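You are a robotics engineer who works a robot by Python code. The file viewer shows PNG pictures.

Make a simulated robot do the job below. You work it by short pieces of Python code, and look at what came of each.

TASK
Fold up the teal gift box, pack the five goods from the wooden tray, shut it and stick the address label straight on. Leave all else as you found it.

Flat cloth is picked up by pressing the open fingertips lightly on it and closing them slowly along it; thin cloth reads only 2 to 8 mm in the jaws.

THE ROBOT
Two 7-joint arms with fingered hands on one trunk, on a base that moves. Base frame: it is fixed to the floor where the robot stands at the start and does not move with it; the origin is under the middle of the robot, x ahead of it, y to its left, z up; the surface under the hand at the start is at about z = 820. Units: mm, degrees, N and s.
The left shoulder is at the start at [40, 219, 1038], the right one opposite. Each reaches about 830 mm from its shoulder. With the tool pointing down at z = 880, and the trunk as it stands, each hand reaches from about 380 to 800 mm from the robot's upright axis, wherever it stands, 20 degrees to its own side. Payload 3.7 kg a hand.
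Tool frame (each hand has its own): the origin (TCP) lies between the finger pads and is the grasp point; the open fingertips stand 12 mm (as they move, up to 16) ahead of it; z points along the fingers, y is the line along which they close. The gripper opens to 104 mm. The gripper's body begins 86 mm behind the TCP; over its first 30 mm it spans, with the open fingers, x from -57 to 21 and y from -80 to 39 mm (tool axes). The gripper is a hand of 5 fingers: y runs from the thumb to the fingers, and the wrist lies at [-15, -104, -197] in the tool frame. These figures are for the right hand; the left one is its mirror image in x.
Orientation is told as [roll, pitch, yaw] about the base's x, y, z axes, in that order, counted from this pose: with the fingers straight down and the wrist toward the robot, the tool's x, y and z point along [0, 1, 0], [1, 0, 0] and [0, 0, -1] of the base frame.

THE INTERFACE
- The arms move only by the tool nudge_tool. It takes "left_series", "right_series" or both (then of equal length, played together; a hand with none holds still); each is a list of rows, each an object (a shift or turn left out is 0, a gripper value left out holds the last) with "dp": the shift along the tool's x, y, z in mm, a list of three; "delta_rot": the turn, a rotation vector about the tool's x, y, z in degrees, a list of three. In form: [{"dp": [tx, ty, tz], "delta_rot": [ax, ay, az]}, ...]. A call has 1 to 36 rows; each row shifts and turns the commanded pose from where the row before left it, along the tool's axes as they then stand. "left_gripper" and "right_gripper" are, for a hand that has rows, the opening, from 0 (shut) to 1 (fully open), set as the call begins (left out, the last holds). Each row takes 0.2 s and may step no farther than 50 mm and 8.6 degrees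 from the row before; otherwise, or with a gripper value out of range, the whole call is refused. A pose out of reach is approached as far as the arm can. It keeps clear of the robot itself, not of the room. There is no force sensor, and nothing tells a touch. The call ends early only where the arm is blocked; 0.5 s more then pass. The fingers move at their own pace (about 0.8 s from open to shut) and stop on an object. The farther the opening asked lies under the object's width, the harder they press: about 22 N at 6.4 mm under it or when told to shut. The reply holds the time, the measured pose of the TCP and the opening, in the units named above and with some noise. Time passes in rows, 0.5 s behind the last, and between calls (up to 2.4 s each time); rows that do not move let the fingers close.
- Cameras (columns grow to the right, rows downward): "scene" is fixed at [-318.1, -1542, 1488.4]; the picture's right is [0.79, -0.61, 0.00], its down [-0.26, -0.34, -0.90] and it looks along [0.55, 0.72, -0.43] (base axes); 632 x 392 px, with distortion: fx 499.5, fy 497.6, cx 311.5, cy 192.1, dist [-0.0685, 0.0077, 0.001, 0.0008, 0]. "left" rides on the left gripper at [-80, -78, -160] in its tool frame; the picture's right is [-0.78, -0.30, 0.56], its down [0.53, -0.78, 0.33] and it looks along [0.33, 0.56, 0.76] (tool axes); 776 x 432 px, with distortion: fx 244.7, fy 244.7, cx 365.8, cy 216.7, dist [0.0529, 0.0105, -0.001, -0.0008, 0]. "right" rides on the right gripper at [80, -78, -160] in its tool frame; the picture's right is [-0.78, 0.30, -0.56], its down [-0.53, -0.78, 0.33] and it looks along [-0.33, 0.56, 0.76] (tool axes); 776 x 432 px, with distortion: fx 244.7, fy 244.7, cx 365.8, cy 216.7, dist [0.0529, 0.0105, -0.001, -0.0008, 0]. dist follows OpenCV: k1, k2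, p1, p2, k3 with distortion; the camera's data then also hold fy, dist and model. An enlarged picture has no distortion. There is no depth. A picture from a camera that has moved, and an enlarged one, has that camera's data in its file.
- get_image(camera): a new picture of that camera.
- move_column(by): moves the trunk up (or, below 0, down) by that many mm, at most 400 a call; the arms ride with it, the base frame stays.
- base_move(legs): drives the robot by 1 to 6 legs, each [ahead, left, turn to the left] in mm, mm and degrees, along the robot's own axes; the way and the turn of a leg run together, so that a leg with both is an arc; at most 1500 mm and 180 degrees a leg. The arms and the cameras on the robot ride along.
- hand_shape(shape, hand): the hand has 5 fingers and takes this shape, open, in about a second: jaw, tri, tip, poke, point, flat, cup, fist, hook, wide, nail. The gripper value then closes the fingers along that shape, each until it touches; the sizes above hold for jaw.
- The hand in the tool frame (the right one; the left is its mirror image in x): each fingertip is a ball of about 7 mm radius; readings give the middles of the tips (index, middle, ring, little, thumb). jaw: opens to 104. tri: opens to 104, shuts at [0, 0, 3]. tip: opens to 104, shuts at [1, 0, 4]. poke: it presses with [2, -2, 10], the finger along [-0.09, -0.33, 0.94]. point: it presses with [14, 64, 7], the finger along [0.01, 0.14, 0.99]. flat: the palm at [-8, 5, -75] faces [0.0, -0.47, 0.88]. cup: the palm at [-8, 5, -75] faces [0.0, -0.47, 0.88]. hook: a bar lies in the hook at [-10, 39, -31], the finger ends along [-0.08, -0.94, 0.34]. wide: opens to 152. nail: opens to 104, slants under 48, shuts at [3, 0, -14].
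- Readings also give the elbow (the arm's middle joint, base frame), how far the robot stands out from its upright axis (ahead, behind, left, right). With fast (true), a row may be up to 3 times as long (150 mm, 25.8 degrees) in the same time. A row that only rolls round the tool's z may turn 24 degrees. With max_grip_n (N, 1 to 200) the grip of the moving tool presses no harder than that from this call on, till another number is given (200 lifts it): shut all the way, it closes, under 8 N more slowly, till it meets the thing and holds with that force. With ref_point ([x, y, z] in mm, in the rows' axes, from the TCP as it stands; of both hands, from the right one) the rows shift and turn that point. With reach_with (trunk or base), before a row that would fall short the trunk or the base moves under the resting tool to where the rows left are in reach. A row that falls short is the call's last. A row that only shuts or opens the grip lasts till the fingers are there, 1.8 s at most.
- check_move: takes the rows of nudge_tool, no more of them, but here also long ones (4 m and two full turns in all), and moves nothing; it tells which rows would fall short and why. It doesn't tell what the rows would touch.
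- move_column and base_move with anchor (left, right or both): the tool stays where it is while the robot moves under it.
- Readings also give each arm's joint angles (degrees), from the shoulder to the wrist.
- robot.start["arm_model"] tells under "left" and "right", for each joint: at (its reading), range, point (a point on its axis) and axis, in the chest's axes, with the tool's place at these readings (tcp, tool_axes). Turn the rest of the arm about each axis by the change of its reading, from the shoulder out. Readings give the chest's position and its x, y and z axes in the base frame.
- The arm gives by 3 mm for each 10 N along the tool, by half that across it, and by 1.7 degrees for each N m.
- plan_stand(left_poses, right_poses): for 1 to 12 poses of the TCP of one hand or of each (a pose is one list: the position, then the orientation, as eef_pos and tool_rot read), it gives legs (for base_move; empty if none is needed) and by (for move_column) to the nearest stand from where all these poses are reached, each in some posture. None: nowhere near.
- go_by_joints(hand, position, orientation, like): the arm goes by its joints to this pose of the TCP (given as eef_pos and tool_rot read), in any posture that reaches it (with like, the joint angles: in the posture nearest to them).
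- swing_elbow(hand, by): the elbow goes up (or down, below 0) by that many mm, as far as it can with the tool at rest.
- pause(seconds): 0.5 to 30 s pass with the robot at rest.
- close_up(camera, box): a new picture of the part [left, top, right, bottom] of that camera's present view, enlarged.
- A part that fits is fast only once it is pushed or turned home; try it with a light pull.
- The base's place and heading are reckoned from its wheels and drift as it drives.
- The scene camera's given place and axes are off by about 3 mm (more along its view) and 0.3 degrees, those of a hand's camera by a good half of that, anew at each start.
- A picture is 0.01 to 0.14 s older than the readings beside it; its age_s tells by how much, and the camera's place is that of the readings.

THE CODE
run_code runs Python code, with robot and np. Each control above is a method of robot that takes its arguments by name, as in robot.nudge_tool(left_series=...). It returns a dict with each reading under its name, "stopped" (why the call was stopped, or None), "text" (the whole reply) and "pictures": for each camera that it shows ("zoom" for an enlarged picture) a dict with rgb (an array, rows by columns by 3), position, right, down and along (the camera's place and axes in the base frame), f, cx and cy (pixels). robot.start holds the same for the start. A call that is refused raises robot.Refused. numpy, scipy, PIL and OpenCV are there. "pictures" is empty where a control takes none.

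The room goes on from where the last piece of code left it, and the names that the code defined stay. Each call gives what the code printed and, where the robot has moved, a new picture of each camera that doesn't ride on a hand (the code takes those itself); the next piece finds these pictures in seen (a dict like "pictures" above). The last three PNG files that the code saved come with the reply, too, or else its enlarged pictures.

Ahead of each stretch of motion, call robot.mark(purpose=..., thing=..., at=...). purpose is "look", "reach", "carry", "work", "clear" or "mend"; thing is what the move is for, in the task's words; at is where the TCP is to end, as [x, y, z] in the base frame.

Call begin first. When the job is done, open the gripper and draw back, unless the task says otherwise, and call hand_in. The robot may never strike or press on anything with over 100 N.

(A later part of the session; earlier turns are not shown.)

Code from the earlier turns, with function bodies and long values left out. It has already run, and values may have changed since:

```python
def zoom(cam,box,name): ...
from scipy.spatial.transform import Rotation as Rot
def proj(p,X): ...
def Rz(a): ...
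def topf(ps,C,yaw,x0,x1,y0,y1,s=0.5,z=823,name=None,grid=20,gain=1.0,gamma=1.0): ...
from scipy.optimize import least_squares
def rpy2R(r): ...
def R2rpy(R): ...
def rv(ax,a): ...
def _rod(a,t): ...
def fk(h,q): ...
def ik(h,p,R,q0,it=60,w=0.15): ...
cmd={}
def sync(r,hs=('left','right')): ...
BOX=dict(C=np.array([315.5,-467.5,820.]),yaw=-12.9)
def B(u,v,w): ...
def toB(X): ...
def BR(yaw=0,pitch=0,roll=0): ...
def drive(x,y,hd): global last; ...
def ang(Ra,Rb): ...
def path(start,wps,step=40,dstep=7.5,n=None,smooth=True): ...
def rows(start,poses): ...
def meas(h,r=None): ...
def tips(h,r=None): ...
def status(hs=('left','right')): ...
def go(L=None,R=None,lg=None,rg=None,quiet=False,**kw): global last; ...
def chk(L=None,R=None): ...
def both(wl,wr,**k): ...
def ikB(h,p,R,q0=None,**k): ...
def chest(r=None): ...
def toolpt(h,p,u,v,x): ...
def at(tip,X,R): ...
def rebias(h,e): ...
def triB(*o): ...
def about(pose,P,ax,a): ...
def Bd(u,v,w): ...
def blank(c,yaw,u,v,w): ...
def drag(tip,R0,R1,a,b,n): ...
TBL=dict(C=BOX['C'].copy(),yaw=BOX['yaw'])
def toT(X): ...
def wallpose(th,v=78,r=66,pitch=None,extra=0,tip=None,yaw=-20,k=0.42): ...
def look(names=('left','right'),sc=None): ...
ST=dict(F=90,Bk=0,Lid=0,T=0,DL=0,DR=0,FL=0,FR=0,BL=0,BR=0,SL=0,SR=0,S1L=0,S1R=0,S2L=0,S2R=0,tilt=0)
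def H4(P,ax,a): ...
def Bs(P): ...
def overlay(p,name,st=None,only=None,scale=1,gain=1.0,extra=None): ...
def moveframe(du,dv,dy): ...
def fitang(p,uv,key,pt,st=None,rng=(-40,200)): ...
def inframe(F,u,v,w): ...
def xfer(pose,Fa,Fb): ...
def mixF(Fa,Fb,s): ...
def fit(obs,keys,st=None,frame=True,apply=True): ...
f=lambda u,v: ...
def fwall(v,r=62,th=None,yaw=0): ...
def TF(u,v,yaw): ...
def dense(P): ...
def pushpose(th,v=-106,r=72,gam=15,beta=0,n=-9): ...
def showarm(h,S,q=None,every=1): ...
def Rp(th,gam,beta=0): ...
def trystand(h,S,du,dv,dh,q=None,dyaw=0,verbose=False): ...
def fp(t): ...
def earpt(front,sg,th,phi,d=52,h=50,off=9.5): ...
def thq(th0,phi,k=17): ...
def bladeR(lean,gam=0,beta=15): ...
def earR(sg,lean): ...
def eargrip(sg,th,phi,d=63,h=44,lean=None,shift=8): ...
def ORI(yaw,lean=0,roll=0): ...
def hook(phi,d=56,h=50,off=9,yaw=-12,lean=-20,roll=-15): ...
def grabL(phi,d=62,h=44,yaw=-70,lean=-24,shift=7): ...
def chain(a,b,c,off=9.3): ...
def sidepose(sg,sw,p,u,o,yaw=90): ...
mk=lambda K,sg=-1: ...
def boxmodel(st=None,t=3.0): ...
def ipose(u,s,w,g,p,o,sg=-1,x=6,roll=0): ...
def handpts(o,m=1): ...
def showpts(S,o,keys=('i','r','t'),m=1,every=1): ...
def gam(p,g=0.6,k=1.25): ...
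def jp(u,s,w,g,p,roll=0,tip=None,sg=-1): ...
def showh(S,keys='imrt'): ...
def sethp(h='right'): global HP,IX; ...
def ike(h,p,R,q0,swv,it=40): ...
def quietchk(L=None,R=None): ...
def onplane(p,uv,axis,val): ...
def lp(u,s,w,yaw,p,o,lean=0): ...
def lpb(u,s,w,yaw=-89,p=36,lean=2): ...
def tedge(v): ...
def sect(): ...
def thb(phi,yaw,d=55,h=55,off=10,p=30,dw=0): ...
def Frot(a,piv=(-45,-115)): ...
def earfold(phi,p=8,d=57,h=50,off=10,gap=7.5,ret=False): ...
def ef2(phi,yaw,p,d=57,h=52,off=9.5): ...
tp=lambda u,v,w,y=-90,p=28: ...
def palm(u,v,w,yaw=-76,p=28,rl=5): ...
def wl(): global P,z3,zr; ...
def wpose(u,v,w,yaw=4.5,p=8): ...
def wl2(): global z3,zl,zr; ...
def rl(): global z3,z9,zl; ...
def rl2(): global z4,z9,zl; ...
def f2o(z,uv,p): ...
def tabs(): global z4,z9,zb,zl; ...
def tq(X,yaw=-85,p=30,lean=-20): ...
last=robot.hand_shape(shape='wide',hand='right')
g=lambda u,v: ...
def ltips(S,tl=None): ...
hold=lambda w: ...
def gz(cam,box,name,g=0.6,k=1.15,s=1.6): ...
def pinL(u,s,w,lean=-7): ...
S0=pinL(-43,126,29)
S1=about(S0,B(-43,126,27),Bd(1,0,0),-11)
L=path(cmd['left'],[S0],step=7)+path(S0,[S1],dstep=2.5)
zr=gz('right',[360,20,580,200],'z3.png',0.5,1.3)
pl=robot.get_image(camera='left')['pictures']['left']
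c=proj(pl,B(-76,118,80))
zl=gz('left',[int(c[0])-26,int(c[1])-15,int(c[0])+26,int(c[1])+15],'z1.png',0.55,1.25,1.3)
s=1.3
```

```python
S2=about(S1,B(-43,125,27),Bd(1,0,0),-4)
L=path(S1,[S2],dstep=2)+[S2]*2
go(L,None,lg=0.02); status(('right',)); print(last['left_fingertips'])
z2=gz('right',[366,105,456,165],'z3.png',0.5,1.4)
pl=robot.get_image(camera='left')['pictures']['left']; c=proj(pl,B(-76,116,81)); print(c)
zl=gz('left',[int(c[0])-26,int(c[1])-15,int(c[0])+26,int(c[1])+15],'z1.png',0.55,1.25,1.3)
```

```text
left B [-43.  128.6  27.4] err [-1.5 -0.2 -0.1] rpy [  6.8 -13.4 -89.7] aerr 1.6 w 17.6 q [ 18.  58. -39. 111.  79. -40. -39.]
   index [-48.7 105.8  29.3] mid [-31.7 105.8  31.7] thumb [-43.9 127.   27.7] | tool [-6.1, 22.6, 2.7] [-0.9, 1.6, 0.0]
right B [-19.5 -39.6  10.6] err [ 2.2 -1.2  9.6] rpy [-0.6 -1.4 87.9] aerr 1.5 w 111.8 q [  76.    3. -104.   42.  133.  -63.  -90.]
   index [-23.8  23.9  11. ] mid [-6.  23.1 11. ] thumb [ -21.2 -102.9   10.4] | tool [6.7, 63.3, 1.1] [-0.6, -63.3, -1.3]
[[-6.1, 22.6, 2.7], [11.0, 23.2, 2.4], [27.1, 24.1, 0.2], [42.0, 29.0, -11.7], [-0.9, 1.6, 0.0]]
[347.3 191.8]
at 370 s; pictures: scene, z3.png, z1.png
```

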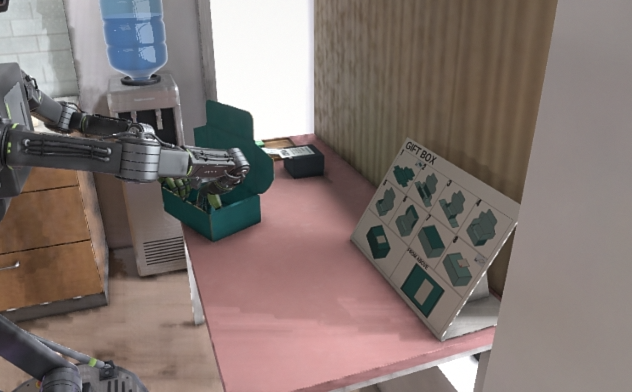

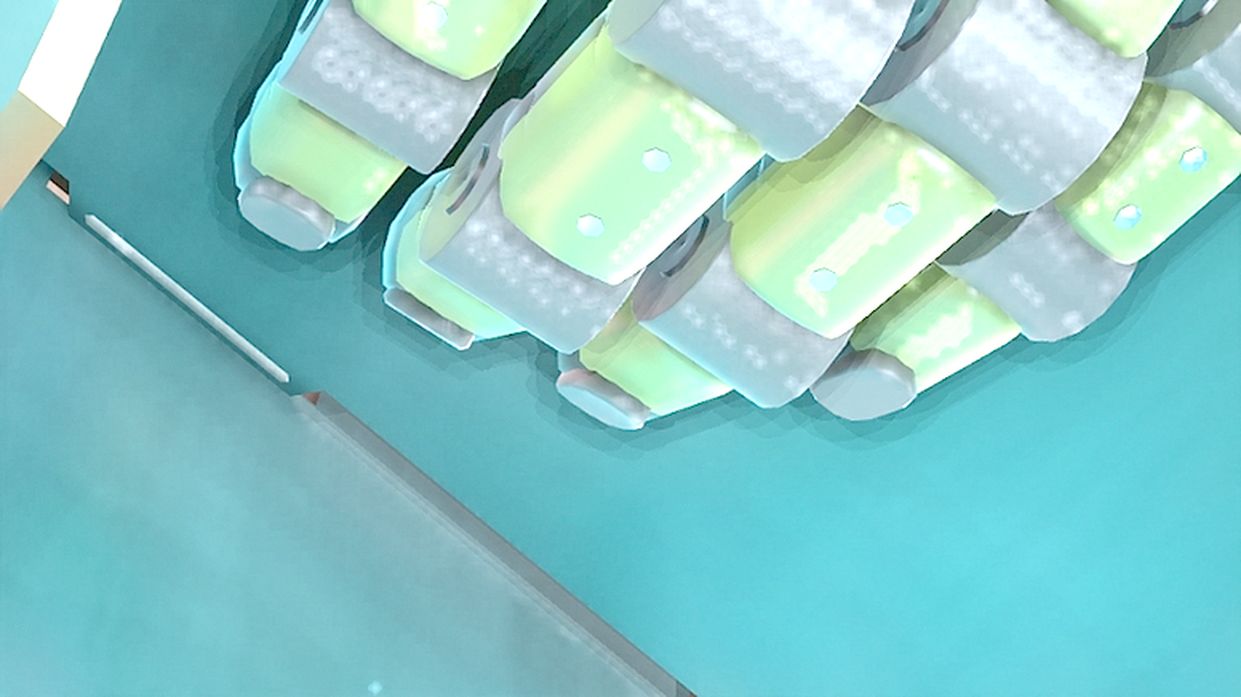

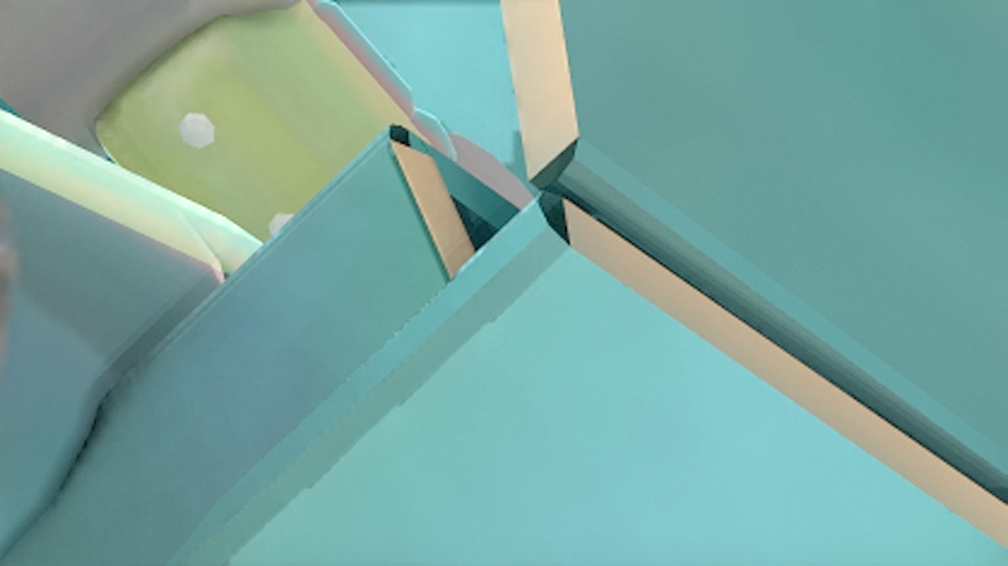

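```python
S3=about(pinL(-43,124.5,21),B(-43,125,27),Bd(1,0,0),1)
L=path(S2,[S3],dstep=3.2)+[S3]
go(L,None,lg=0.02); status(('right',)); print(last['left_fingertips'])
z2=gz('right',[366,105,456,165],'z3.png',0.5,1.4)
pl=robot.get_image(camera='left')['pictures']['left']; c=proj(pl,B(-76,116,81)); print(c)
zl=gz('left',[int(c[0])-26,int(c[1])-15,int(c[0])+26,int(c[1])+15],'z1.png',0.55,1.25,1.3)
```

```text
left B [-43.2 128.2  28.2] err [-1.7  1.1  7.9] rpy [  7.3   0.1 -89.9] aerr 1.0 w 18.3 q [ 28.  53. -44. 113.  64. -57. -25.]
   index [-48.9 105.6  24.7] mid [-31.9 105.   27.2] thumb [-44.  125.6  28.1] | tool [-6.1, 22.6, 2.7] [-0.8, 2.6, 0.0]
right B [-19.4 -39.   10.5] err [ 2.3 -0.5  9.5] rpy [-0.8 -1.2 87.5] aerr 1.5 w 112.8 q [  76.    3. -104.   42.  133.  -63.  -90.]
   index [-23.3  24.6  10.6] mid [-4.1 23.4 10.7] thumb [ -23.4 -102.8   10.1] | tool [6.7, 63.3, 1.1] [1.2, -64.0, -1.0]
[[-6.1, 22.6, 2.7], [11.0, 23.2, 2.4], [27.6, 24.5, -0.2], [41.7, 27.0, -12.2], [-0.8, 2.6, 0.0]]
[345.4 204.7]
at 372 s; pictures: scene, z3.png, z1.png
```

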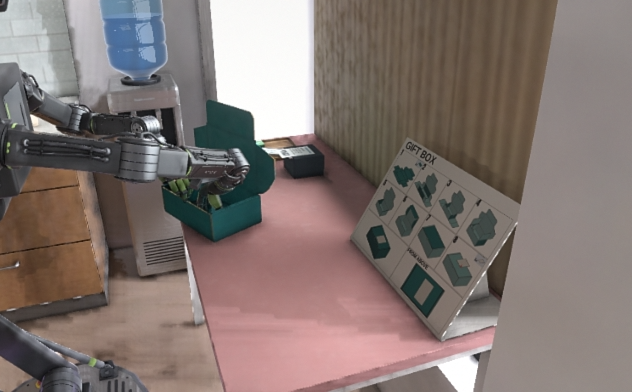

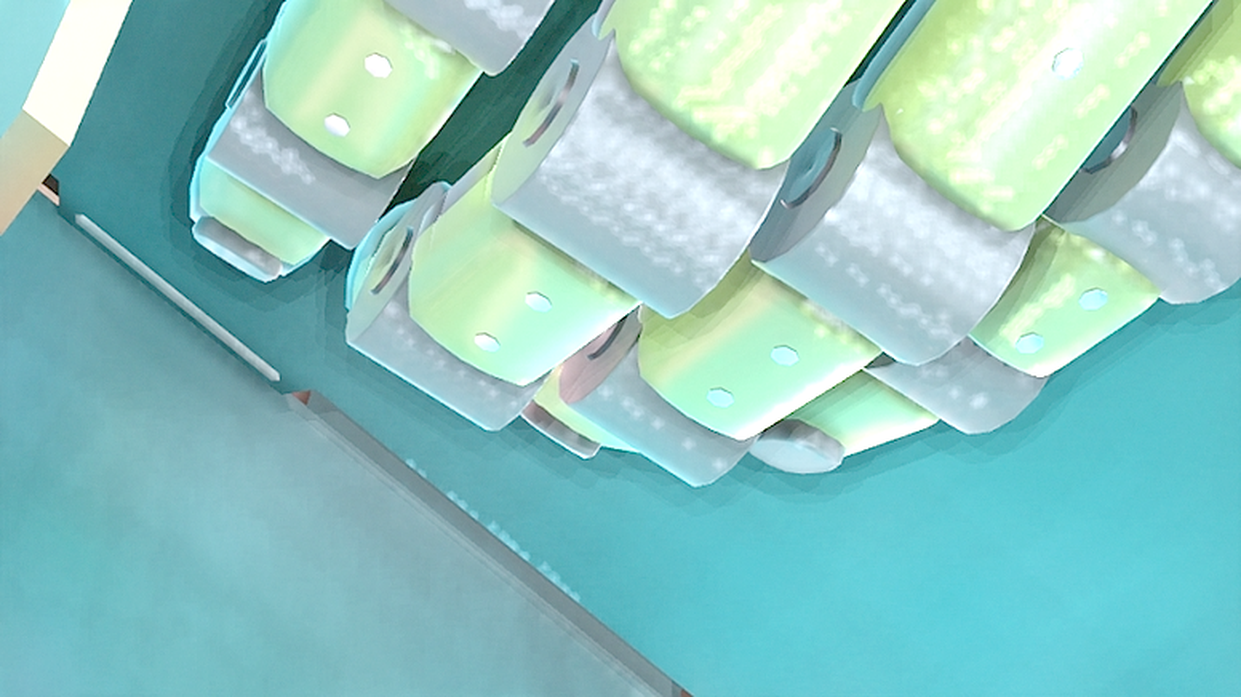

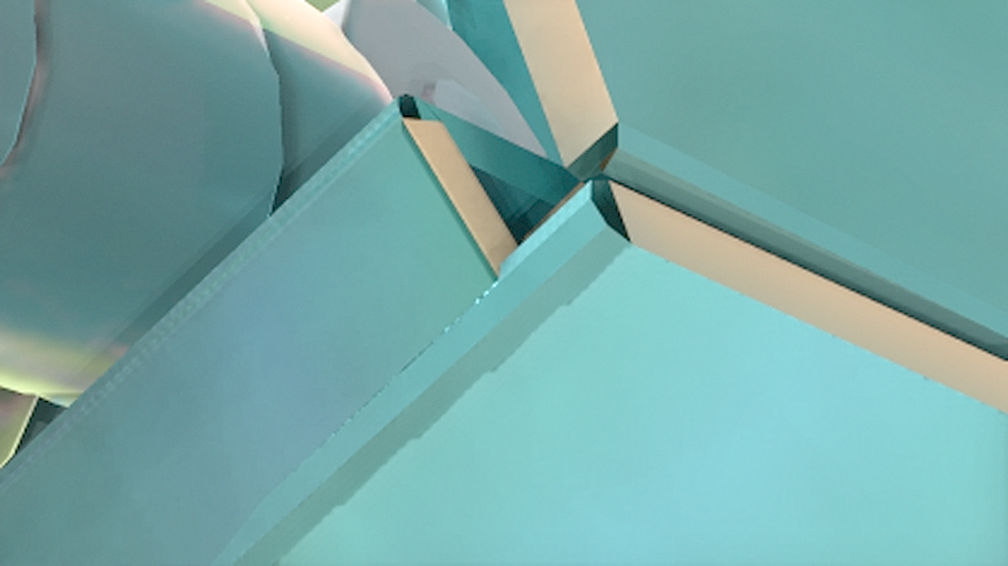

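```python
st={'SL':90,'S1L':70,'S2L':110,'FL':90,'BL':90}; ST.update(st)
P=look(); overlay(P['left'],'left.png',scale=1.6,gain=1.6,only=['F','SL','Bk','SR','Lid','DL','DR']); overlay(P['right'],'right.png',scale=1.6,gain=1.6,only=['F','SL','Bk','SR','Lid','DL','DR'])
M=boxmodel()
for c in ('left','right'):
    for n in ('F','SL','Bk'): print(c,n,(proj(P[c],Bs(M[n]))*1.6).round(0).tolist())
print(M['F'],M['Bk'],M['SL'])
```

```text
left F [[550.0, 140.0], [468.0, 54.0], [498.0, 140.0], [518.0, 165.0], [506.0, 162.0], [565.0, 331.0], [670.0, 383.0]]
left SL [[677.0, 383.0], [564.0, 337.0], [349.0, 520.0], [484.0, 512.0]]
left Bk [[449.0, 263.0], [361.0, 223.0], [351.0, 514.0], [486.0, 507.0]]
right F [[350.0, 581.0], [396.0, 615.0], [572.0, 217.0], [565.0, 218.0], [588.0, 180.0], [642.0, 53.0], [564.0, 170.0]]
right SL [[561.0, 165.0], [644.0, 53.0], [820.0, 243.0], [717.0, 297.0]]
right Bk [[684.0, 679.0], [897.0, 771.0], [818.0, 243.0], [715.0, 297.0]]
[[ -77.5 -122.5    1.6]
 [ -81.6 -122.5   82.5]
 [ -81.6  -11.    82.5]
 [ -81.     0.    71.5]
 [ -81.6   11.    82.5]
 [ -81.6  122.5   82.5]
 [ -77.5  122.5    1.6]] [[  77.5 -122.5    1.5]
 [  78.6 -122.5   82.5]
 [  78.6  122.5   82.5]
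 [  77.5  122.5    1.5]] [[-80.5 124.5   1.5]
 [-80.5 124.5  82.5]
 [ 80.5 124.5  82.5]
 [ 80.5 124.5   1.5]]
at 372 s; pictures: left.png, right.png
```

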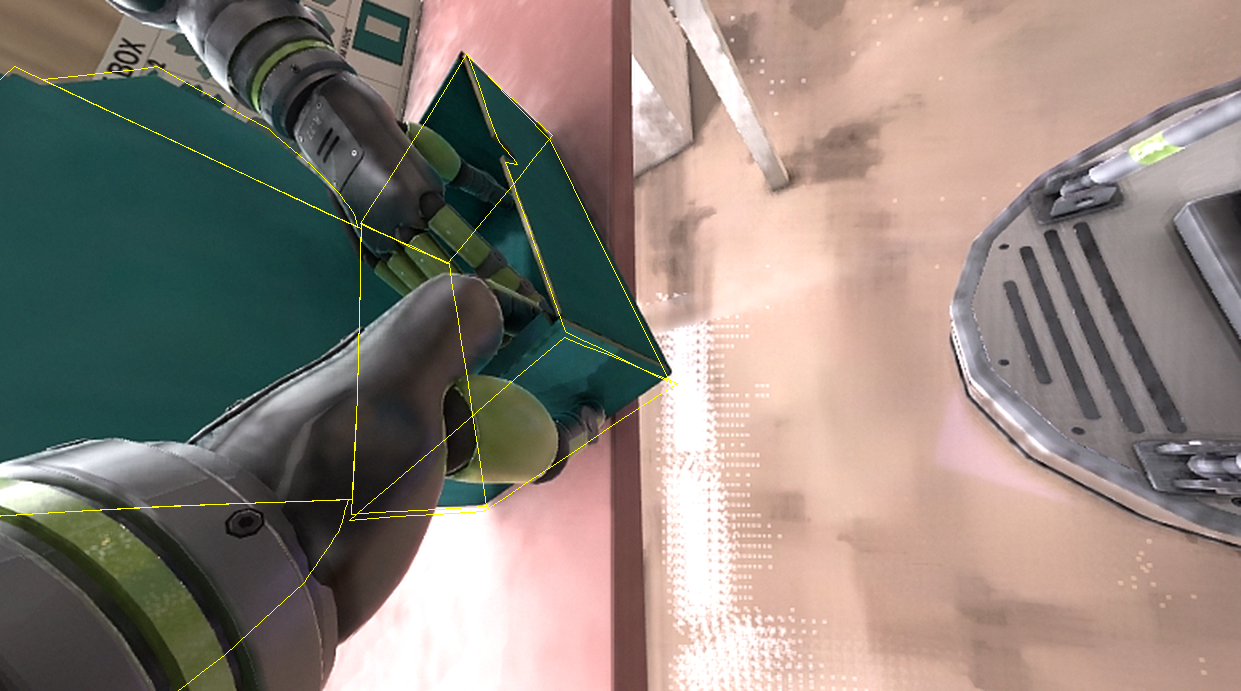

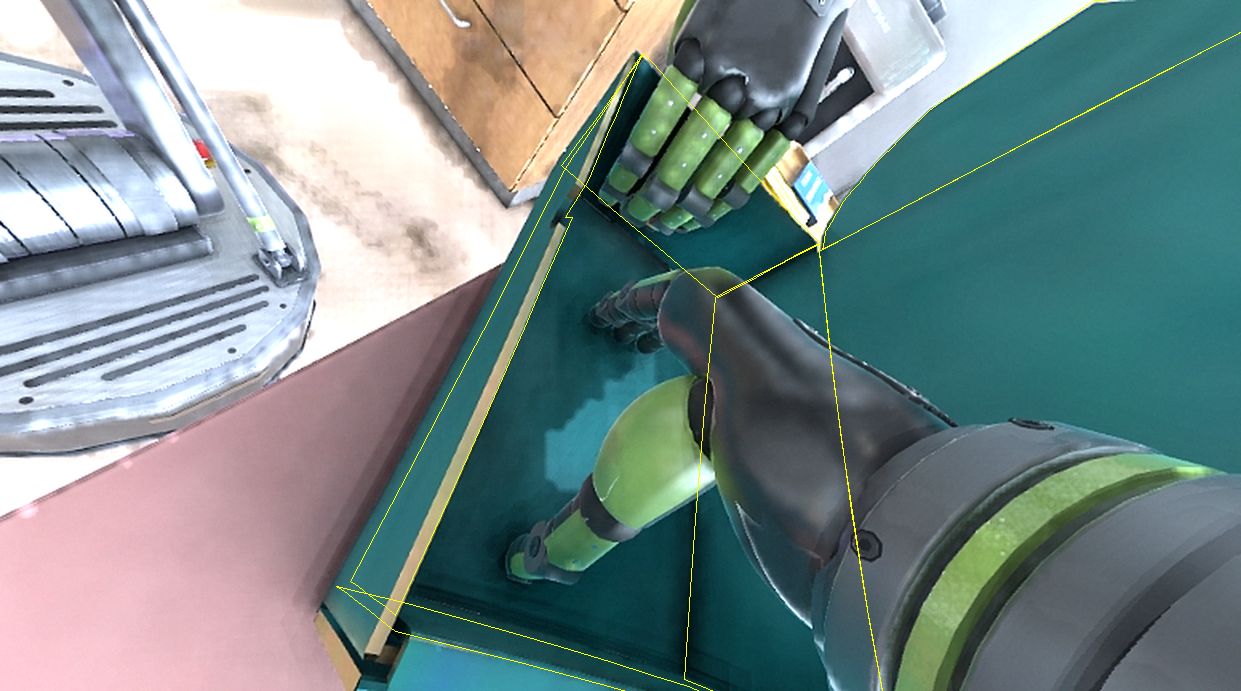

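```python
k=1.6
obs=[(P['left'],(462/k,53/k),'F',1),(zl,(566/1.3,170/1.3),'F',5),(zl,(585/1.3,182/1.3),'SL',1),(P['left'],(669/k,372/k),'SL',0),(P['left'],(501/k,157/k),'F',4),
     (P['right'],(379/k,657/k),'F',1),(P['right'],(638/k,54/k),'F',5),(P['right'],(564/k,227/k),'F',2),(P['right'],(819/k,247/k),'Bk',2)]
fit(obs[:5],['F'],apply=False); fit(obs[5:],['F'],apply=False)
x=fit(obs,['F'],apply=True); status()
for nm,uv in [('strip top H2',(403,120)),('strip top H1',(498,277)),('inner top',(400,97))]:
    print(nm,onplane(zl,(uv[0]/1.3,uv[1]/1.3),0,-76).round(1))
```

```text
frame [ 1.2 -7.3  0.5] {'F': np.float64(87.7)} res mm [ 1.1  0.6 -0.2 -0.3 -0.4  1.   0.4 -1.  -0.4 -0.1]
frame [ 1.2 -4.6  0.5] {'F': np.float64(85.7)} res mm [-0.1 -0.  -0.5  0.2  0.6 -0.2 -0.1  0.1]
frame [ 1.1 -5.3  0.6] {'F': np.float64(86.6)} res mm [ 2.2 -0.   1.7 -0.3  0.4  1.9  1.5  0.2  1.1 -0.6  0.7  1.5  0.2  1.3  1.3  1.  -0.3  0.4]
left B [-42.8 134.   28.2] err [-1.7  1.1  7.9] rpy [  7.3   0.1 -90.5] aerr 1.0 w 18.3 q [ 28.  53. -44. 113.  64. -57. -25.]
   index [-48.7 111.4  24.7] mid [-31.8 110.7  27.2] thumb [-43.6 131.4  28.1] | tool [-6.1, 22.6, 2.7] [-0.8, 2.6, 0.0]
right B [-20.8 -33.4  10.5] err [ 2.3 -0.5  9.5] rpy [-0.8 -1.2 86.9] aerr 1.5 w 112.8 q [  76.    3. -104.   42.  133.  -63.  -90.]
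   index [-24.   30.2  10.6] mid [-4.9 28.7 10.7] thumb [-25.5 -97.3  10.1] | tool [6.7, 63.3, 1.1] [1.2, -64.0, -1.0]
strip top H2 [-76.  116.   83.8]
strip top H1 [-76.  121.8  81.7]
inner top [-76.  114.9  83.6]
at 372 s; pictures: none, as the robot has not moved
```

```python
def rp(u,v,w,yaw=86,p=30,lean=-3,tip=(6,35,3.5)): return at(np.array(tip,float),B(u,v,w),Rz(BOX['yaw'])@rv([0,1,0],lean)@rpy2R([0,-p,yaw]))
H=rp(16,114,106)
S_a=(B(-14,-28,42),BR(87,0,0))
W=[(B(10,0,80),Rz(BOX['yaw'])@rv([0,1,0],-1)@rpy2R([0,-12,87])),rp(18,85,115,p=27),H]
Ra=path(cmd['right'],[S_a],step=22); Rb=path(S_a,W,step=32)
showpts(Rb,0.54,keys=('i','iP','l','t','palmL','cam'))
print(quietchk(None,Ra+Rb))
robot.mark(purpose='reach',thing='top of the left side wall of the gift box',at=list(map(float,H[0])))
go(None,Ra,quiet=True); go(None,Rb,rg=0.37); status(('left',)); print(last['right_fingertips'])
P=look(); overlay(P['left'],'left.png',scale=1.6,gain=1.5,only=['SL','S1L','S2L']); overlay(P['right'],'right.png',scale=1.6,gain=1.5,only=['SL','S1L','S2L'])
```

```text
0 ('i', [-2, 22, 67]) ('iP', [-2, 25, 104]) ('l', [46, 18, 86]) ('t', [0, -49, 59]) ('palmL', [49, -6, 154]) ('cam', [-84, -106, 215])
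1 ('i', [7, 40, 88]) ('iP', [7, 39, 125]) ('l', [56, 34, 107]) ('t', [10, -30, 72]) ('palmL', [58, 2, 172]) ('cam', [-77, -104, 219])
2 ('i', [14, 62, 106]) ('iP', [12, 57, 142]) ('l', [62, 54, 125]) ('t', [17, -5, 81]) ('palmL', [62, 14, 185]) ('cam', [-74, -96, 216])
3 ('i', [18, 86, 115]) ('iP', [16, 77, 151]) ('l', [66, 76, 135]) ('t', [21, 23, 83]) ('palmL', [64, 29, 189]) ('cam', [-73, -83, 204])
4 ('i', [16, 114, 106]) ('iP', [13, 102, 141]) ('l', [63, 102, 125]) ('t', [20, 52, 71]) ('palmL', [62, 53, 178]) ('cam', [-75, -60, 186])
every row is in reach
right B [21.7 80.8 92.4] err [ 1.2 -0.8  0.7] rpy [ -3.7 -30.   87.7] aerr 0.3 w 47.4 q [  71.   -8.  -84.   25.  144.  -72. -101.]
   index [ 16.8 108.4 103.3] mid [ 34.3 109.3 106.5] thumb [19.5 58.2 75.9] | tool [6.3, 29.2, 3.9] [1.5, -27.9, 2.9]
left B [-42.2 126.6  26.3] err [-1.1 -6.3  6. ] rpy [  7.1  -0.3 -90.6] aerr 1.3 w 17.6 q [ 29.  53. -46. 113.  64. -56. -24.]
   index [-48.3 101.1  22.5] mid [-31.  103.1  23.3] thumb [-44.1 120.2  27.2] | tool [-6.3, 25.6, 3.2] [-1.7, 6.5, -1.1]
[[6.3, 29.2, 3.9], [-11.3, 32.2, 3.0], [-26.9, 35.6, -0.8], [-41.9, 37.1, -13.1], [1.5, -27.9, 2.9]]
at 374 s; pictures: scene, left.png, right.png
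```

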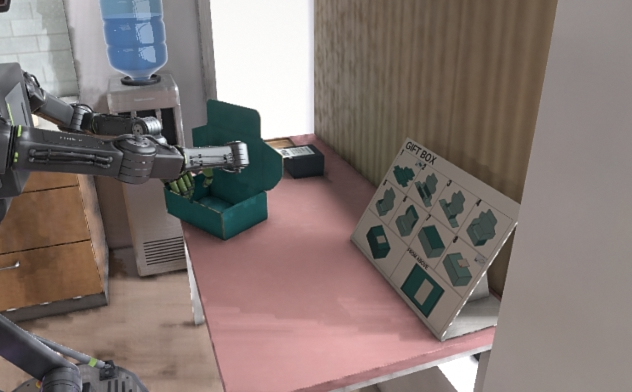

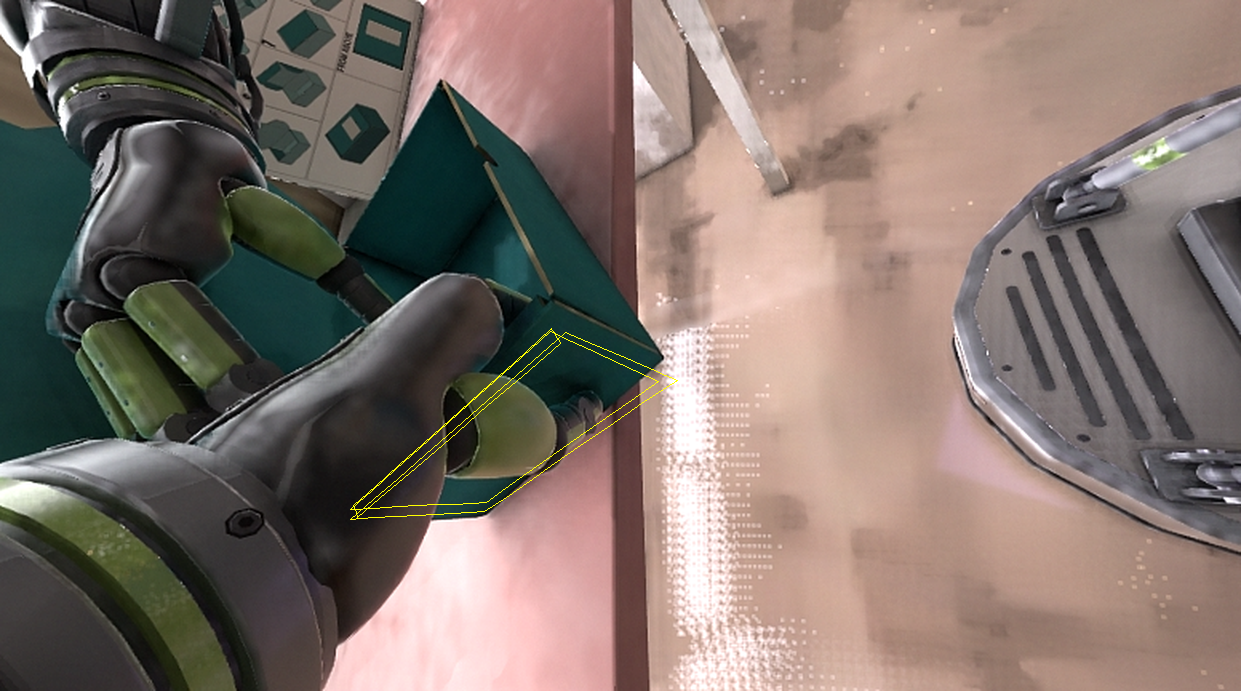

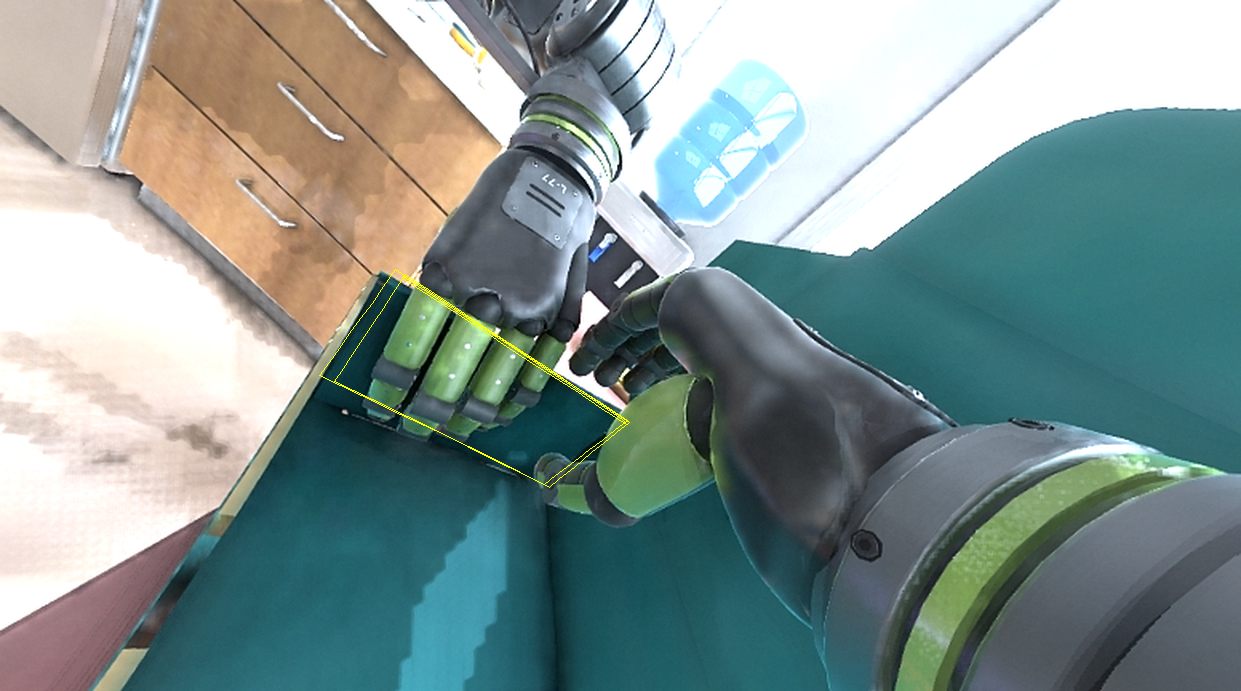

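```python
pl=P['left']; zl=gz('left',[318,170,370,200],'z1.png',0.55,1.25,1.3)
zr=gz('right',[190,150,420,320],'z3.png',0.55,1.3)
k=1.6
obs=[(pl,(441/k,80/k),'F',1),(pl,(545/k,293/k),'F',5),(pl,(661/k,357/k),'SL',0),(pl,(485/k,165/k),'F',4),(pl,(346/k,247/k),'Bk',1),(pl,(484/k,516/k),'SL',3)]
fit(obs,['F'],apply=False)
```

```text
frame [14.6 -7.6  5.9] {'F': np.float64(86.4)} res mm [ 2.1  2.4  2.4  1.  -0.7 -0.4  0.3  0.2  0.5  0.6 -0.7 -2.3]
at 374 s; pictures: z1.png, z3.png
```

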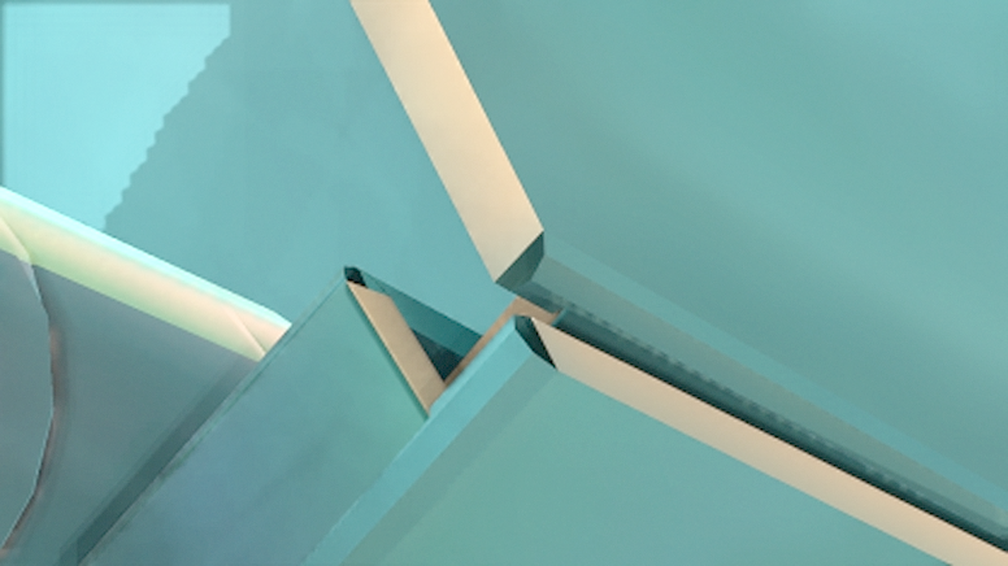

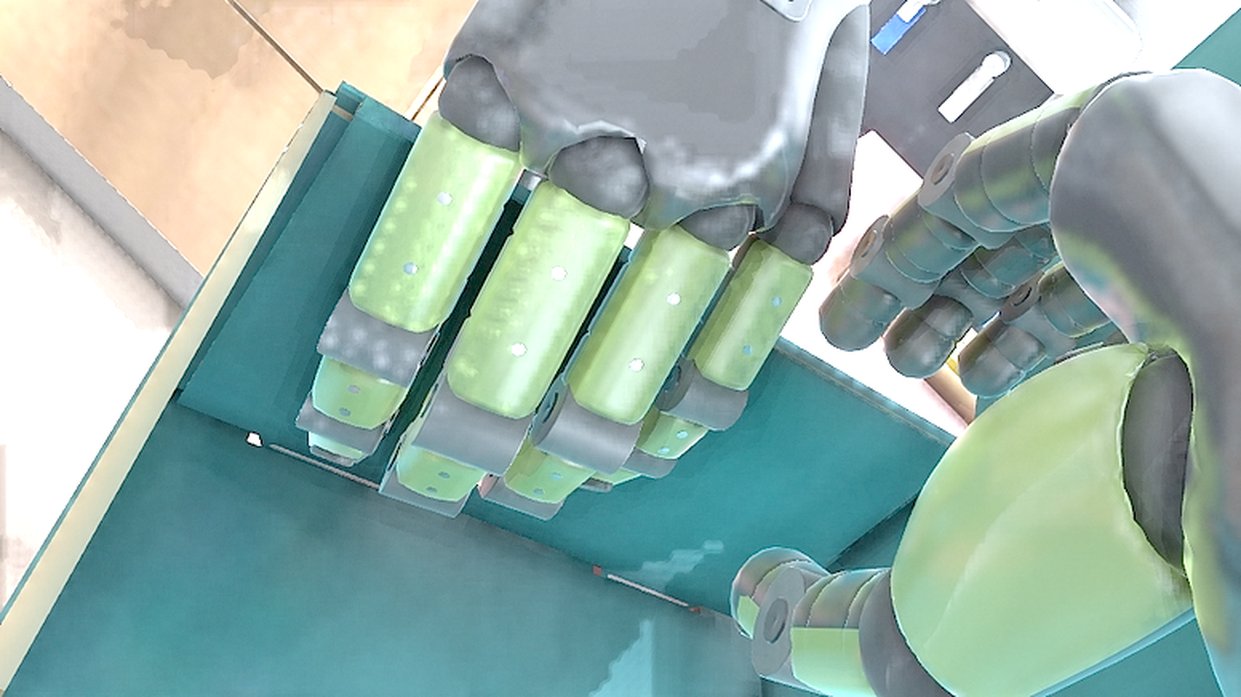

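```python
def fit6(obs,keys=(),st=None):
    s0=dict(ST); s0.update(st or {})
    def res(x):
        s=dict(s0); s.update({k:x[6+i] for i,k in enumerate(keys)}); M=boxmodel(s); out=[]
        Rm=Rot.from_rotvec(np.radians(x[3:6])).as_matrix()
        for p,uv,n,i in obs:
            X=B(*(x[:3]+Rm@M[n][i])); d=(X-p['position'])@p['along']
            out+=list((proj(p,X)-np.array(uv))*d/p['f'])
        return np.r_[out,x[:6]*0.01]
    o=least_squares(res,[0]*6+[s0[k] for k in keys]); print('6dof',o.x.round(1),'res',o.fun[:-6].round(1)); return o.x
obs=[(pl,(441/k,80/k),'F',1),(zl,(498/1.3,283/1.3),'F',5),(zl,(517/1.3,317/1.3),'SL',1),(pl,(661/k,357/k),'SL',0),(pl,(485/k,165/k),'F',4),(pl,(346/k,247/k),'Bk',1),(pl,(484/k,516/k),'SL',3)]
x6=fit6(obs,['F']); print([round(float(tedge(v))) for v in (-126,0,120)])
zs=zoom('scene',[150,150,300,250],'z2.png')
```

```text
6dof [12.  -5.   2.1  0.   0.3  5.9 87.2] res [ 0.7  0.6  0.1  0.1 -0.5  1.   1.1 -0.4 -0.8 -0.8 -0.5  0.1 -0.2 -0.6]
[-154, -96, -41]
at 374 s; pictures: z2.png
```

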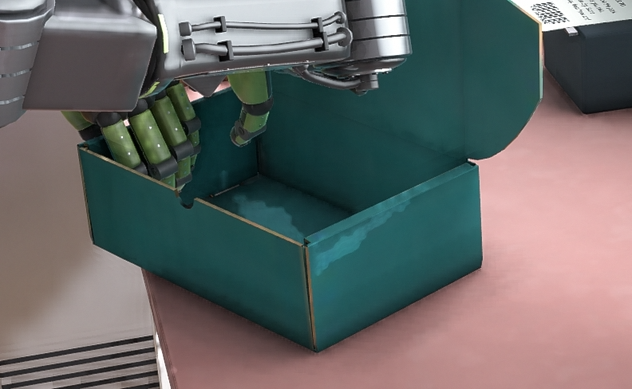

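```python
fit(obs,['F'],apply=True); status()
pr=P['right']
print(onplane(zr,(333/1.6,92/1.6),2,82.5),onplane(zr,(343/1.6,82/1.6),2,82.5),onplane(zr,(352/1.6,113/1.6),2,83),'ridge',onplane(zr,(780/1.6,345/1.6),2,84),onplane(zr,(945/1.6,447/1.6),2,84), 'top edge',onplane(zr,(785/1.6,338/1.6),2,83),onplane(zr,(955/1.6,436/1.6),2,83))
print('ribs',[onplane(zr,(a/1.6,b/1.6),2,4.5).round(1) for a,b in [(271,446),(378,487),(607,575),(690,607)]])
print(tips('right'),tips('left'))
overlay(zr,'z3.png',scale=1.6,gain=1.5,only=['SL','S1L','S2L','F'])
```

```text
frame [14.  -7.2  6. ] {'F': np.float64(86.6)} res mm [ 2.2  2.4  0.9 -0.2 -0.3  1.2 -0.  -0.6  0.5  0.1  0.7  0.7 -0.1 -2.2]
left B [-42.  139.   26.3] err [-1.7 -6.1  6. ] rpy [  7.1  -0.3 -96.6] aerr 1.3 w 17.6 q [ 29.  53. -46. 113.  64. -56. -24.]
   index [-50.7 114.2  22.5] mid [-33.3 114.4  23.3] thumb [-44.5 132.7  27.2] | tool [-6.3, 25.6, 3.2] [-1.7, 6.5, -1.1]
right B [16.8 86.7 92.4] err [ 1.1 -1.   0.7] rpy [ -3.7 -30.   81.7] aerr 0.3 w 47.4 q [  71.   -8.  -84.   25.  144.  -72. -101.]
   index [ 14.8 114.7 103.3] mid [ 32.3 113.8 106.5] thumb [12.2 64.5 75.9] | tool [6.3, 29.2, 3.9] [1.5, -27.9, 2.9]
[-85.6 128.3  82.5] [-85.  132.9  82.5] [-81.5 124.6  83. ] ridge [ 14.7 126.8  84. ] [ 67.4 123.9  84. ] top edge [ 17.7 132.2  83. ] [ 74.9 132.5  83. ]
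ribs [array([-58.6, 120.7,   4.5]), array([-35.3, 120.7,   4.5]), array([ 24.2, 120.7,   4.5]), array([ 49.9, 120.6,   4.5])]
[[ 14.8 114.7 103.3]
 [ 32.3 113.8 106.5]
 [ 47.6 112.1 112.4]
 [ 60.8 104.8 124.6]
 [ 12.2  64.5  75.9]] [[-50.7 114.2  22.5]
 [-33.3 114.4  23.3]
 [-18.2 113.   29.9]
 [ -4.4 112.1  43.7]
 [-44.5 132.7  27.2]]
at 374 s; pictures: z3.png
```

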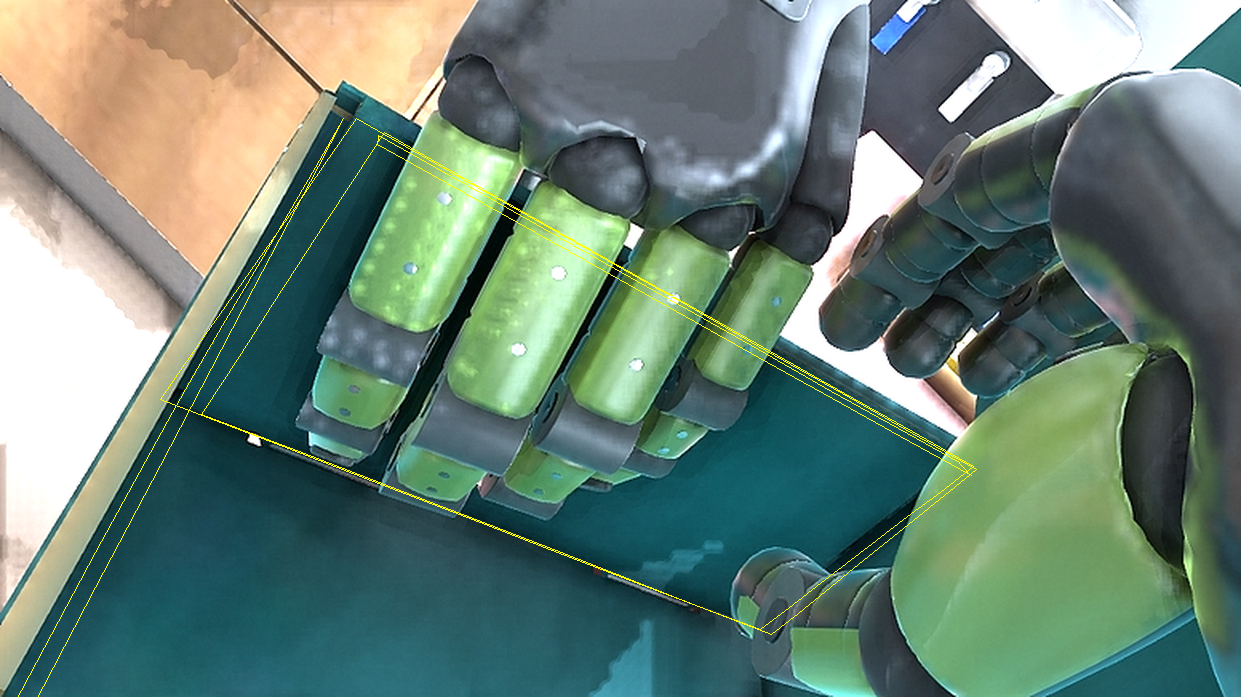

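```python
TI=(6.3,29.2,3.9)
def rq(u,v,w,p=29): return rp(u-1,v+0.8,w-0.5,yaw=83,p=p,lean=1,tip=TI)
W=[rq(16,123,99),rq(16,122.5,91),rq(16,121,83)]
R_=path(cmd['right'],W,step=6)
robot.mark(purpose='work',thing='top of the left side wall of the gift box',at=list(map(float,W[-1][0])))
go(None,R_); status(('left',)); print(tips('right'))
zr=gz('right',[190,150,420,320],'z3.png',0.55,1.3)
zl=gz('left',[318,170,370,200],'z1.png',0.55,1.25,1.3)
```

```text
right B [17.8 92.8 90. ] err [ 0.  -1.  18.3] rpy [ -1.7 -29.6  82. ] aerr 3.1 w 57.2 q [  72.  -16.  -83.    9.  144.  -80. -105.]
   index [ 16.7 126.3 103.5] mid [ 33.5 123.8 104. ] thumb [13.2 63.1 69.1] | tool [5.8, 35.3, 4.4] [0.5, -36.5, 3.3]
left B [-42.2 139.4  25.8] err [-1.9 -5.7  5.5] rpy [  7.1  -0.2 -96.5] aerr 1.2 w 17.3 q [ 29.  53. -46. 113.  64. -56. -24.]
   index [-50.9 114.6  21.9] mid [-33.4 114.9  22.8] thumb [-45.5 132.5  26.2] | tool [-6.3, 25.6, 3.2] [-2.5, 7.2, -0.7]
[[ 16.7 126.3 103.5]
 [ 33.5 123.8 104. ]
 [ 48.6 119.  109. ]
 [ 62.3 112.  120.8]
 [ 13.2  63.1  69.1]]
at 375 s; pictures: scene, z3.png, z1.png
```

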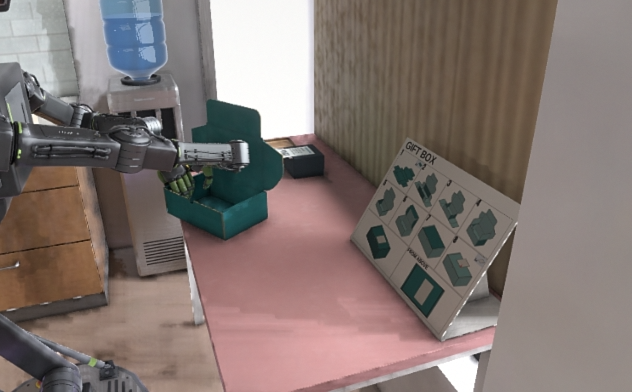

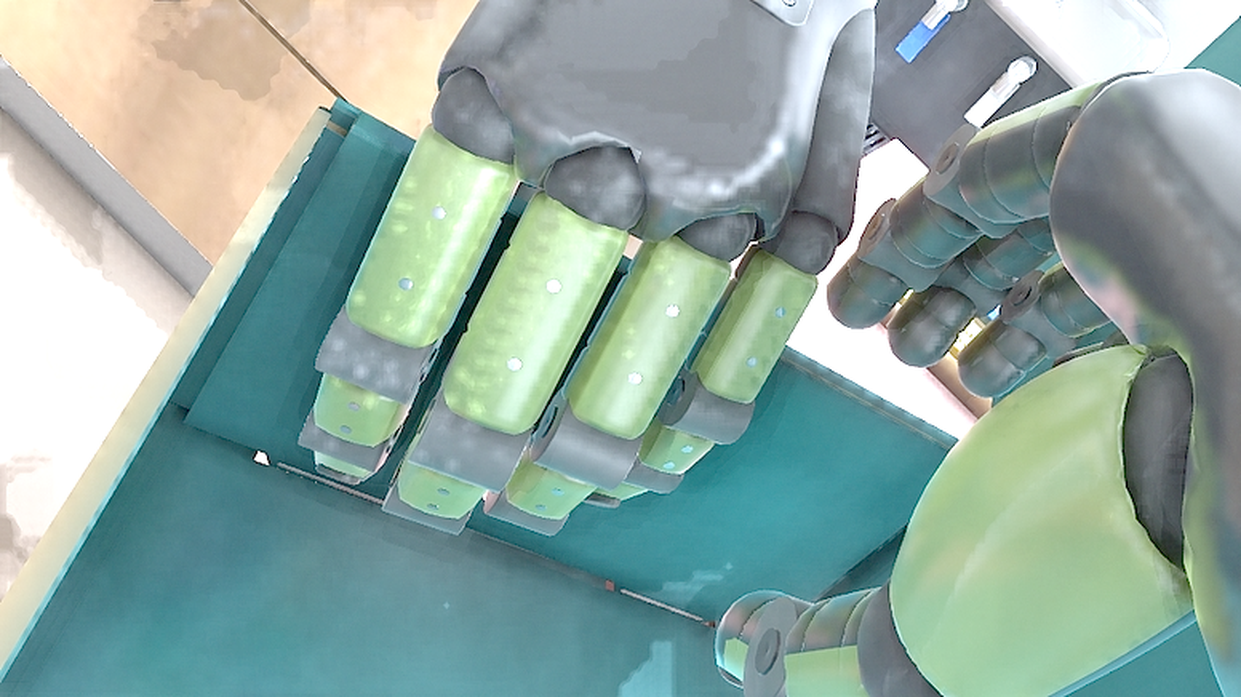

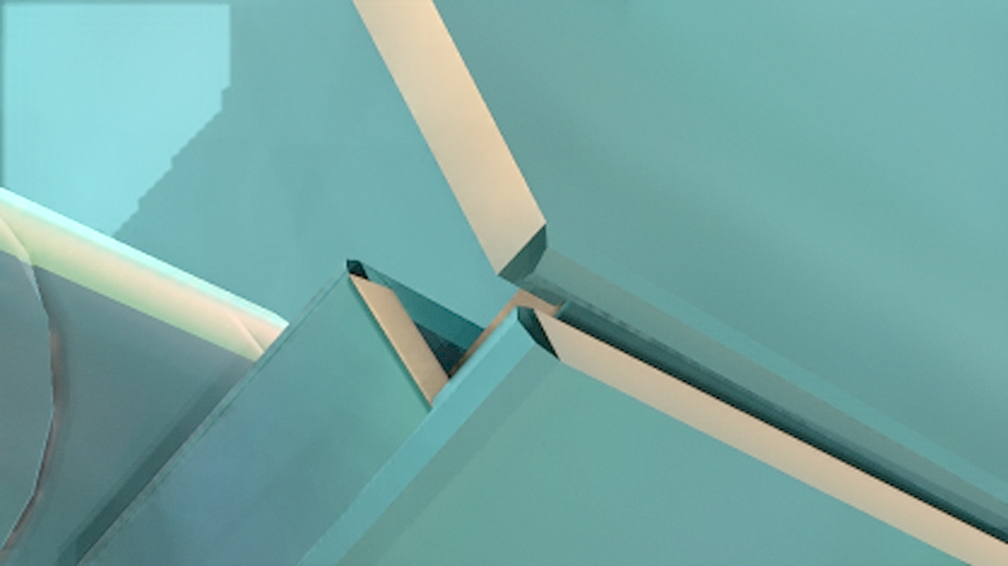

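```python
print(last['text']); 
am=robot.start['arm_model']['right']; print([(j.get('range')) for j in (am['joints'] if 'joints' in am else am) ] if isinstance(am,(list,)) or 'joints' in am else am)
print(toT(meas('right')[0]), R2rpy(Rz(-TBL['yaw'])@meas('right')[1]))
q,e,pts=ikB('right',*cmd['right'],it=60); print(q,e); c,A=chest(); 
print(np.linalg.norm(pts[5]-pts[1]), [toT(B(*p)).round() for p in pts])
```

```text
t: 375.4
left_eef_pos: [156.3, -239.2, 845.8]
left_tool_rot: [7.1, -0.2, -82.9]
left_width: 17.3
left_shape: jaw
left_fingertips: [[-6.3, 25.6, 3.2], [11.0, 23.4, 4.5], [26.8, 23.1, -0.2], [42.2, 22.5, -12.2], [-2.5, 7.2, -0.7]]
left_joint angles: [28.9, 52.7, -45.6, 112.8, 64.0, -56.2, -24.1]
left_elbow: [-14.0, 118.6, 1038.3]
right_eef_pos: [225.5, -270.4, 910.0]
right_tool_rot: [-1.7, -29.6, 95.6]
right_width: 57.2
right_shape: wide
right_fingertips: [[5.8, 35.3, 4.4], [-11.2, 35.5, 4.4], [-26.9, 35.6, -0.8], [-41.9, 37.1, -13.1], [0.5, -36.5, 3.3]]
right_joint angles: [71.5, -16.4, -83.4, 9.2, 143.7, -80.1, -104.7]
right_elbow: [-29.5, -477.6, 1114.0]
right hand out of reach, approached as far as the arm can: row 2 (row 2: the arm is stretched; short by 4.0 mm and 2.0 degrees)
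right joints allow a turn about the tool's z of: [0.0, 0.0]
trunk travel left (down, up): [-445.0, 26.0]
robot x, y, heading: [-307.2, -271.9, -18.0]
stands out: [634.0, 310.0, 543.0, 284.0]
chest position: [-300.3, -272.6, 1209.6]
chest axes: [[0.9496, -0.3134, -0.0019], [0.3134, 0.9496, -0.0016], [0.0023, 0.0009, 1.0]]
{'at': [18.07, 80.71, 40.44, 105.14, 86.55, -112.72, 9.69], 'range': [[-66.0, 170.0], [-23.0, 147.0], [-147.0, 147.0], [2.0, 144.0], [-164.0, 164.0], [-115.0, 115.0], [-172.0, 172.0]], 'point': [[39.0, -148.1, 1.0], [39.0, -216.6, 1.2], [43.8, -310.5, -13.2], [65.4, -531.8, -29.8], [115.3, -536.5, 51.8], [213.4, -504.9, 222.1], [246.6, -505.1, 178.2]], 'axis': [[0.0, -1.0, 0.0024], [-0.9504, -0.0008, -0.311], [0.0502, -0.9873, -0.151], [-0.8501, -0.1216, 0.5124], [0.4929, 0.1587, 0.8555], [0.1339, -0.9853, 0.1056], [0.6026, -0.0036, -0.7981]], 'slides': [False, False, False, False, False, False, False], 'tcp': [318.1, -490.8, 24.9], 'tool_axes': [[0.0004, 1.0, -0.0042], [1.0, -0.0004, 0.001], [0.0009, -0.0042, -1.0]]}
[ 20.1 160.1  90. ] [ -1.7 -29.6 112.7]
[  70.2  -20.3  -67.     4.   126.   -83.  -107. ] 28.89165499643694
610.9314825111715 [array([-446., -145.,  391.]), array([-447., -214.,  391.]), array([-363., -183.,  361.]), array([-168.,  -92.,  299.]), array([-82., -73., 262.]), array([ 92.,   4., 206.]), array([ 72.,  50., 183.])]
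at 375 s; pictures: none, as the robot has not moved
```

```python
sync(last,('right',))
TI=(5.8,35.3,4.4)
def rq(u,v,w,p=30,yaw=89,lean=0): return rp(u,v,w,yaw=yaw,p=p,lean=lean,tip=TI)
S=[rq(15,123,100),rq(15,122,88),rq(15,119,73)]
for d in [(0,0,-100),(0,0,-150),(50,0,0),(40,40,0),(50,60,0),(0,80,0),(0,120,0)]:
    Q=trystand('right',S,*d); Q=trystand('left',[cmd['left']],*d)
print(toT(np.array([-307.2,-271.9,0])))
```

```text
(0, 0, -100) right maxerr 24 at 2 min [  79.  -20.  -66.    4.  128.  -92. -103.] max [ 80. -18. -66.   8. 129. -91. -98.]
(0, 0, -100) left maxerr 0 at 0 min [ 40.  55. -43. 120.  72. -68. -17.] max [ 40.  55. -43. 120.  72. -68. -17.]
(0, 0, -150) right maxerr 8 at 2 min [ 82. -18. -65.   8. 128. -94. -96.] max [ 85. -18. -64.   8. 129. -93. -94.]
(0, 0, -150) left maxerr 0 at 0 min [ 48.  56. -42. 121.  77. -74. -14.] max [ 48.  56. -42. 121.  77. -74. -14.]
(50, 0, 0) right maxerr 0 at 2 min [  64.  -14.  -67.   17.  121.  -84. -104.] max [ 65.  -9. -66.  30. 123. -81. -96.]
(50, 0, 0) left maxerr 0 at 0 min [ 23.  58. -46. 122.  59. -54. -18.] max [ 23.  58. -46. 122.  59. -54. -18.]
(40, 40, 0) right maxerr 0 at 2 min [  63.   -8.  -64.   24.  118.  -87. -103.] max [ 64.  -4. -61.  34. 121. -84. -96.]
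(40, 40, 0) left maxerr 0 at 0 min [ 27.  50. -49. 121.  53. -59. -13.] max [ 27.  50. -49. 121.  53. -59. -13.]
(50, 60, 0) right maxerr 0 at 0 min [ 59.  -1. -64.  37. 115. -85. -97.] max [ 61.   2. -59.  44. 121. -82. -93.]
(50, 60, 0) left maxerr 0 at 0 min [ 27.  48. -51. 122.  49. -61.  -9.] max [ 27.  48. -51. 122.  49. -61.  -9.]
(0, 80, 0) right maxerr 73 at 2 min [  71.  -15.  -64.    4.  120.  -95. -118.] max [  71.  -11.  -62.    8.  123.  -94. -110.]
(0, 80, 0) left maxerr 0 at 0 min [ 33.  40. -52. 112.  52. -63. -13.] max [ 33.  40. -52. 112.  52. -63. -13.]
(0, 120, 0) right maxerr 16 at 2 min [  69.   -8.  -64.    4.  120.  -98. -116.] max [  71.   -7.  -62.    8.  123.  -97. -111.]
(0, 120, 0) left maxerr 0 at 0 min [ 35.  34. -55. 110.  47. -65.  -9.] max [ 35.  34. -55. 110.  47. -65.  -9.]
[-488.6    2.  -820. ]
at 375 s; pictures: none, as the robot has not moved
```

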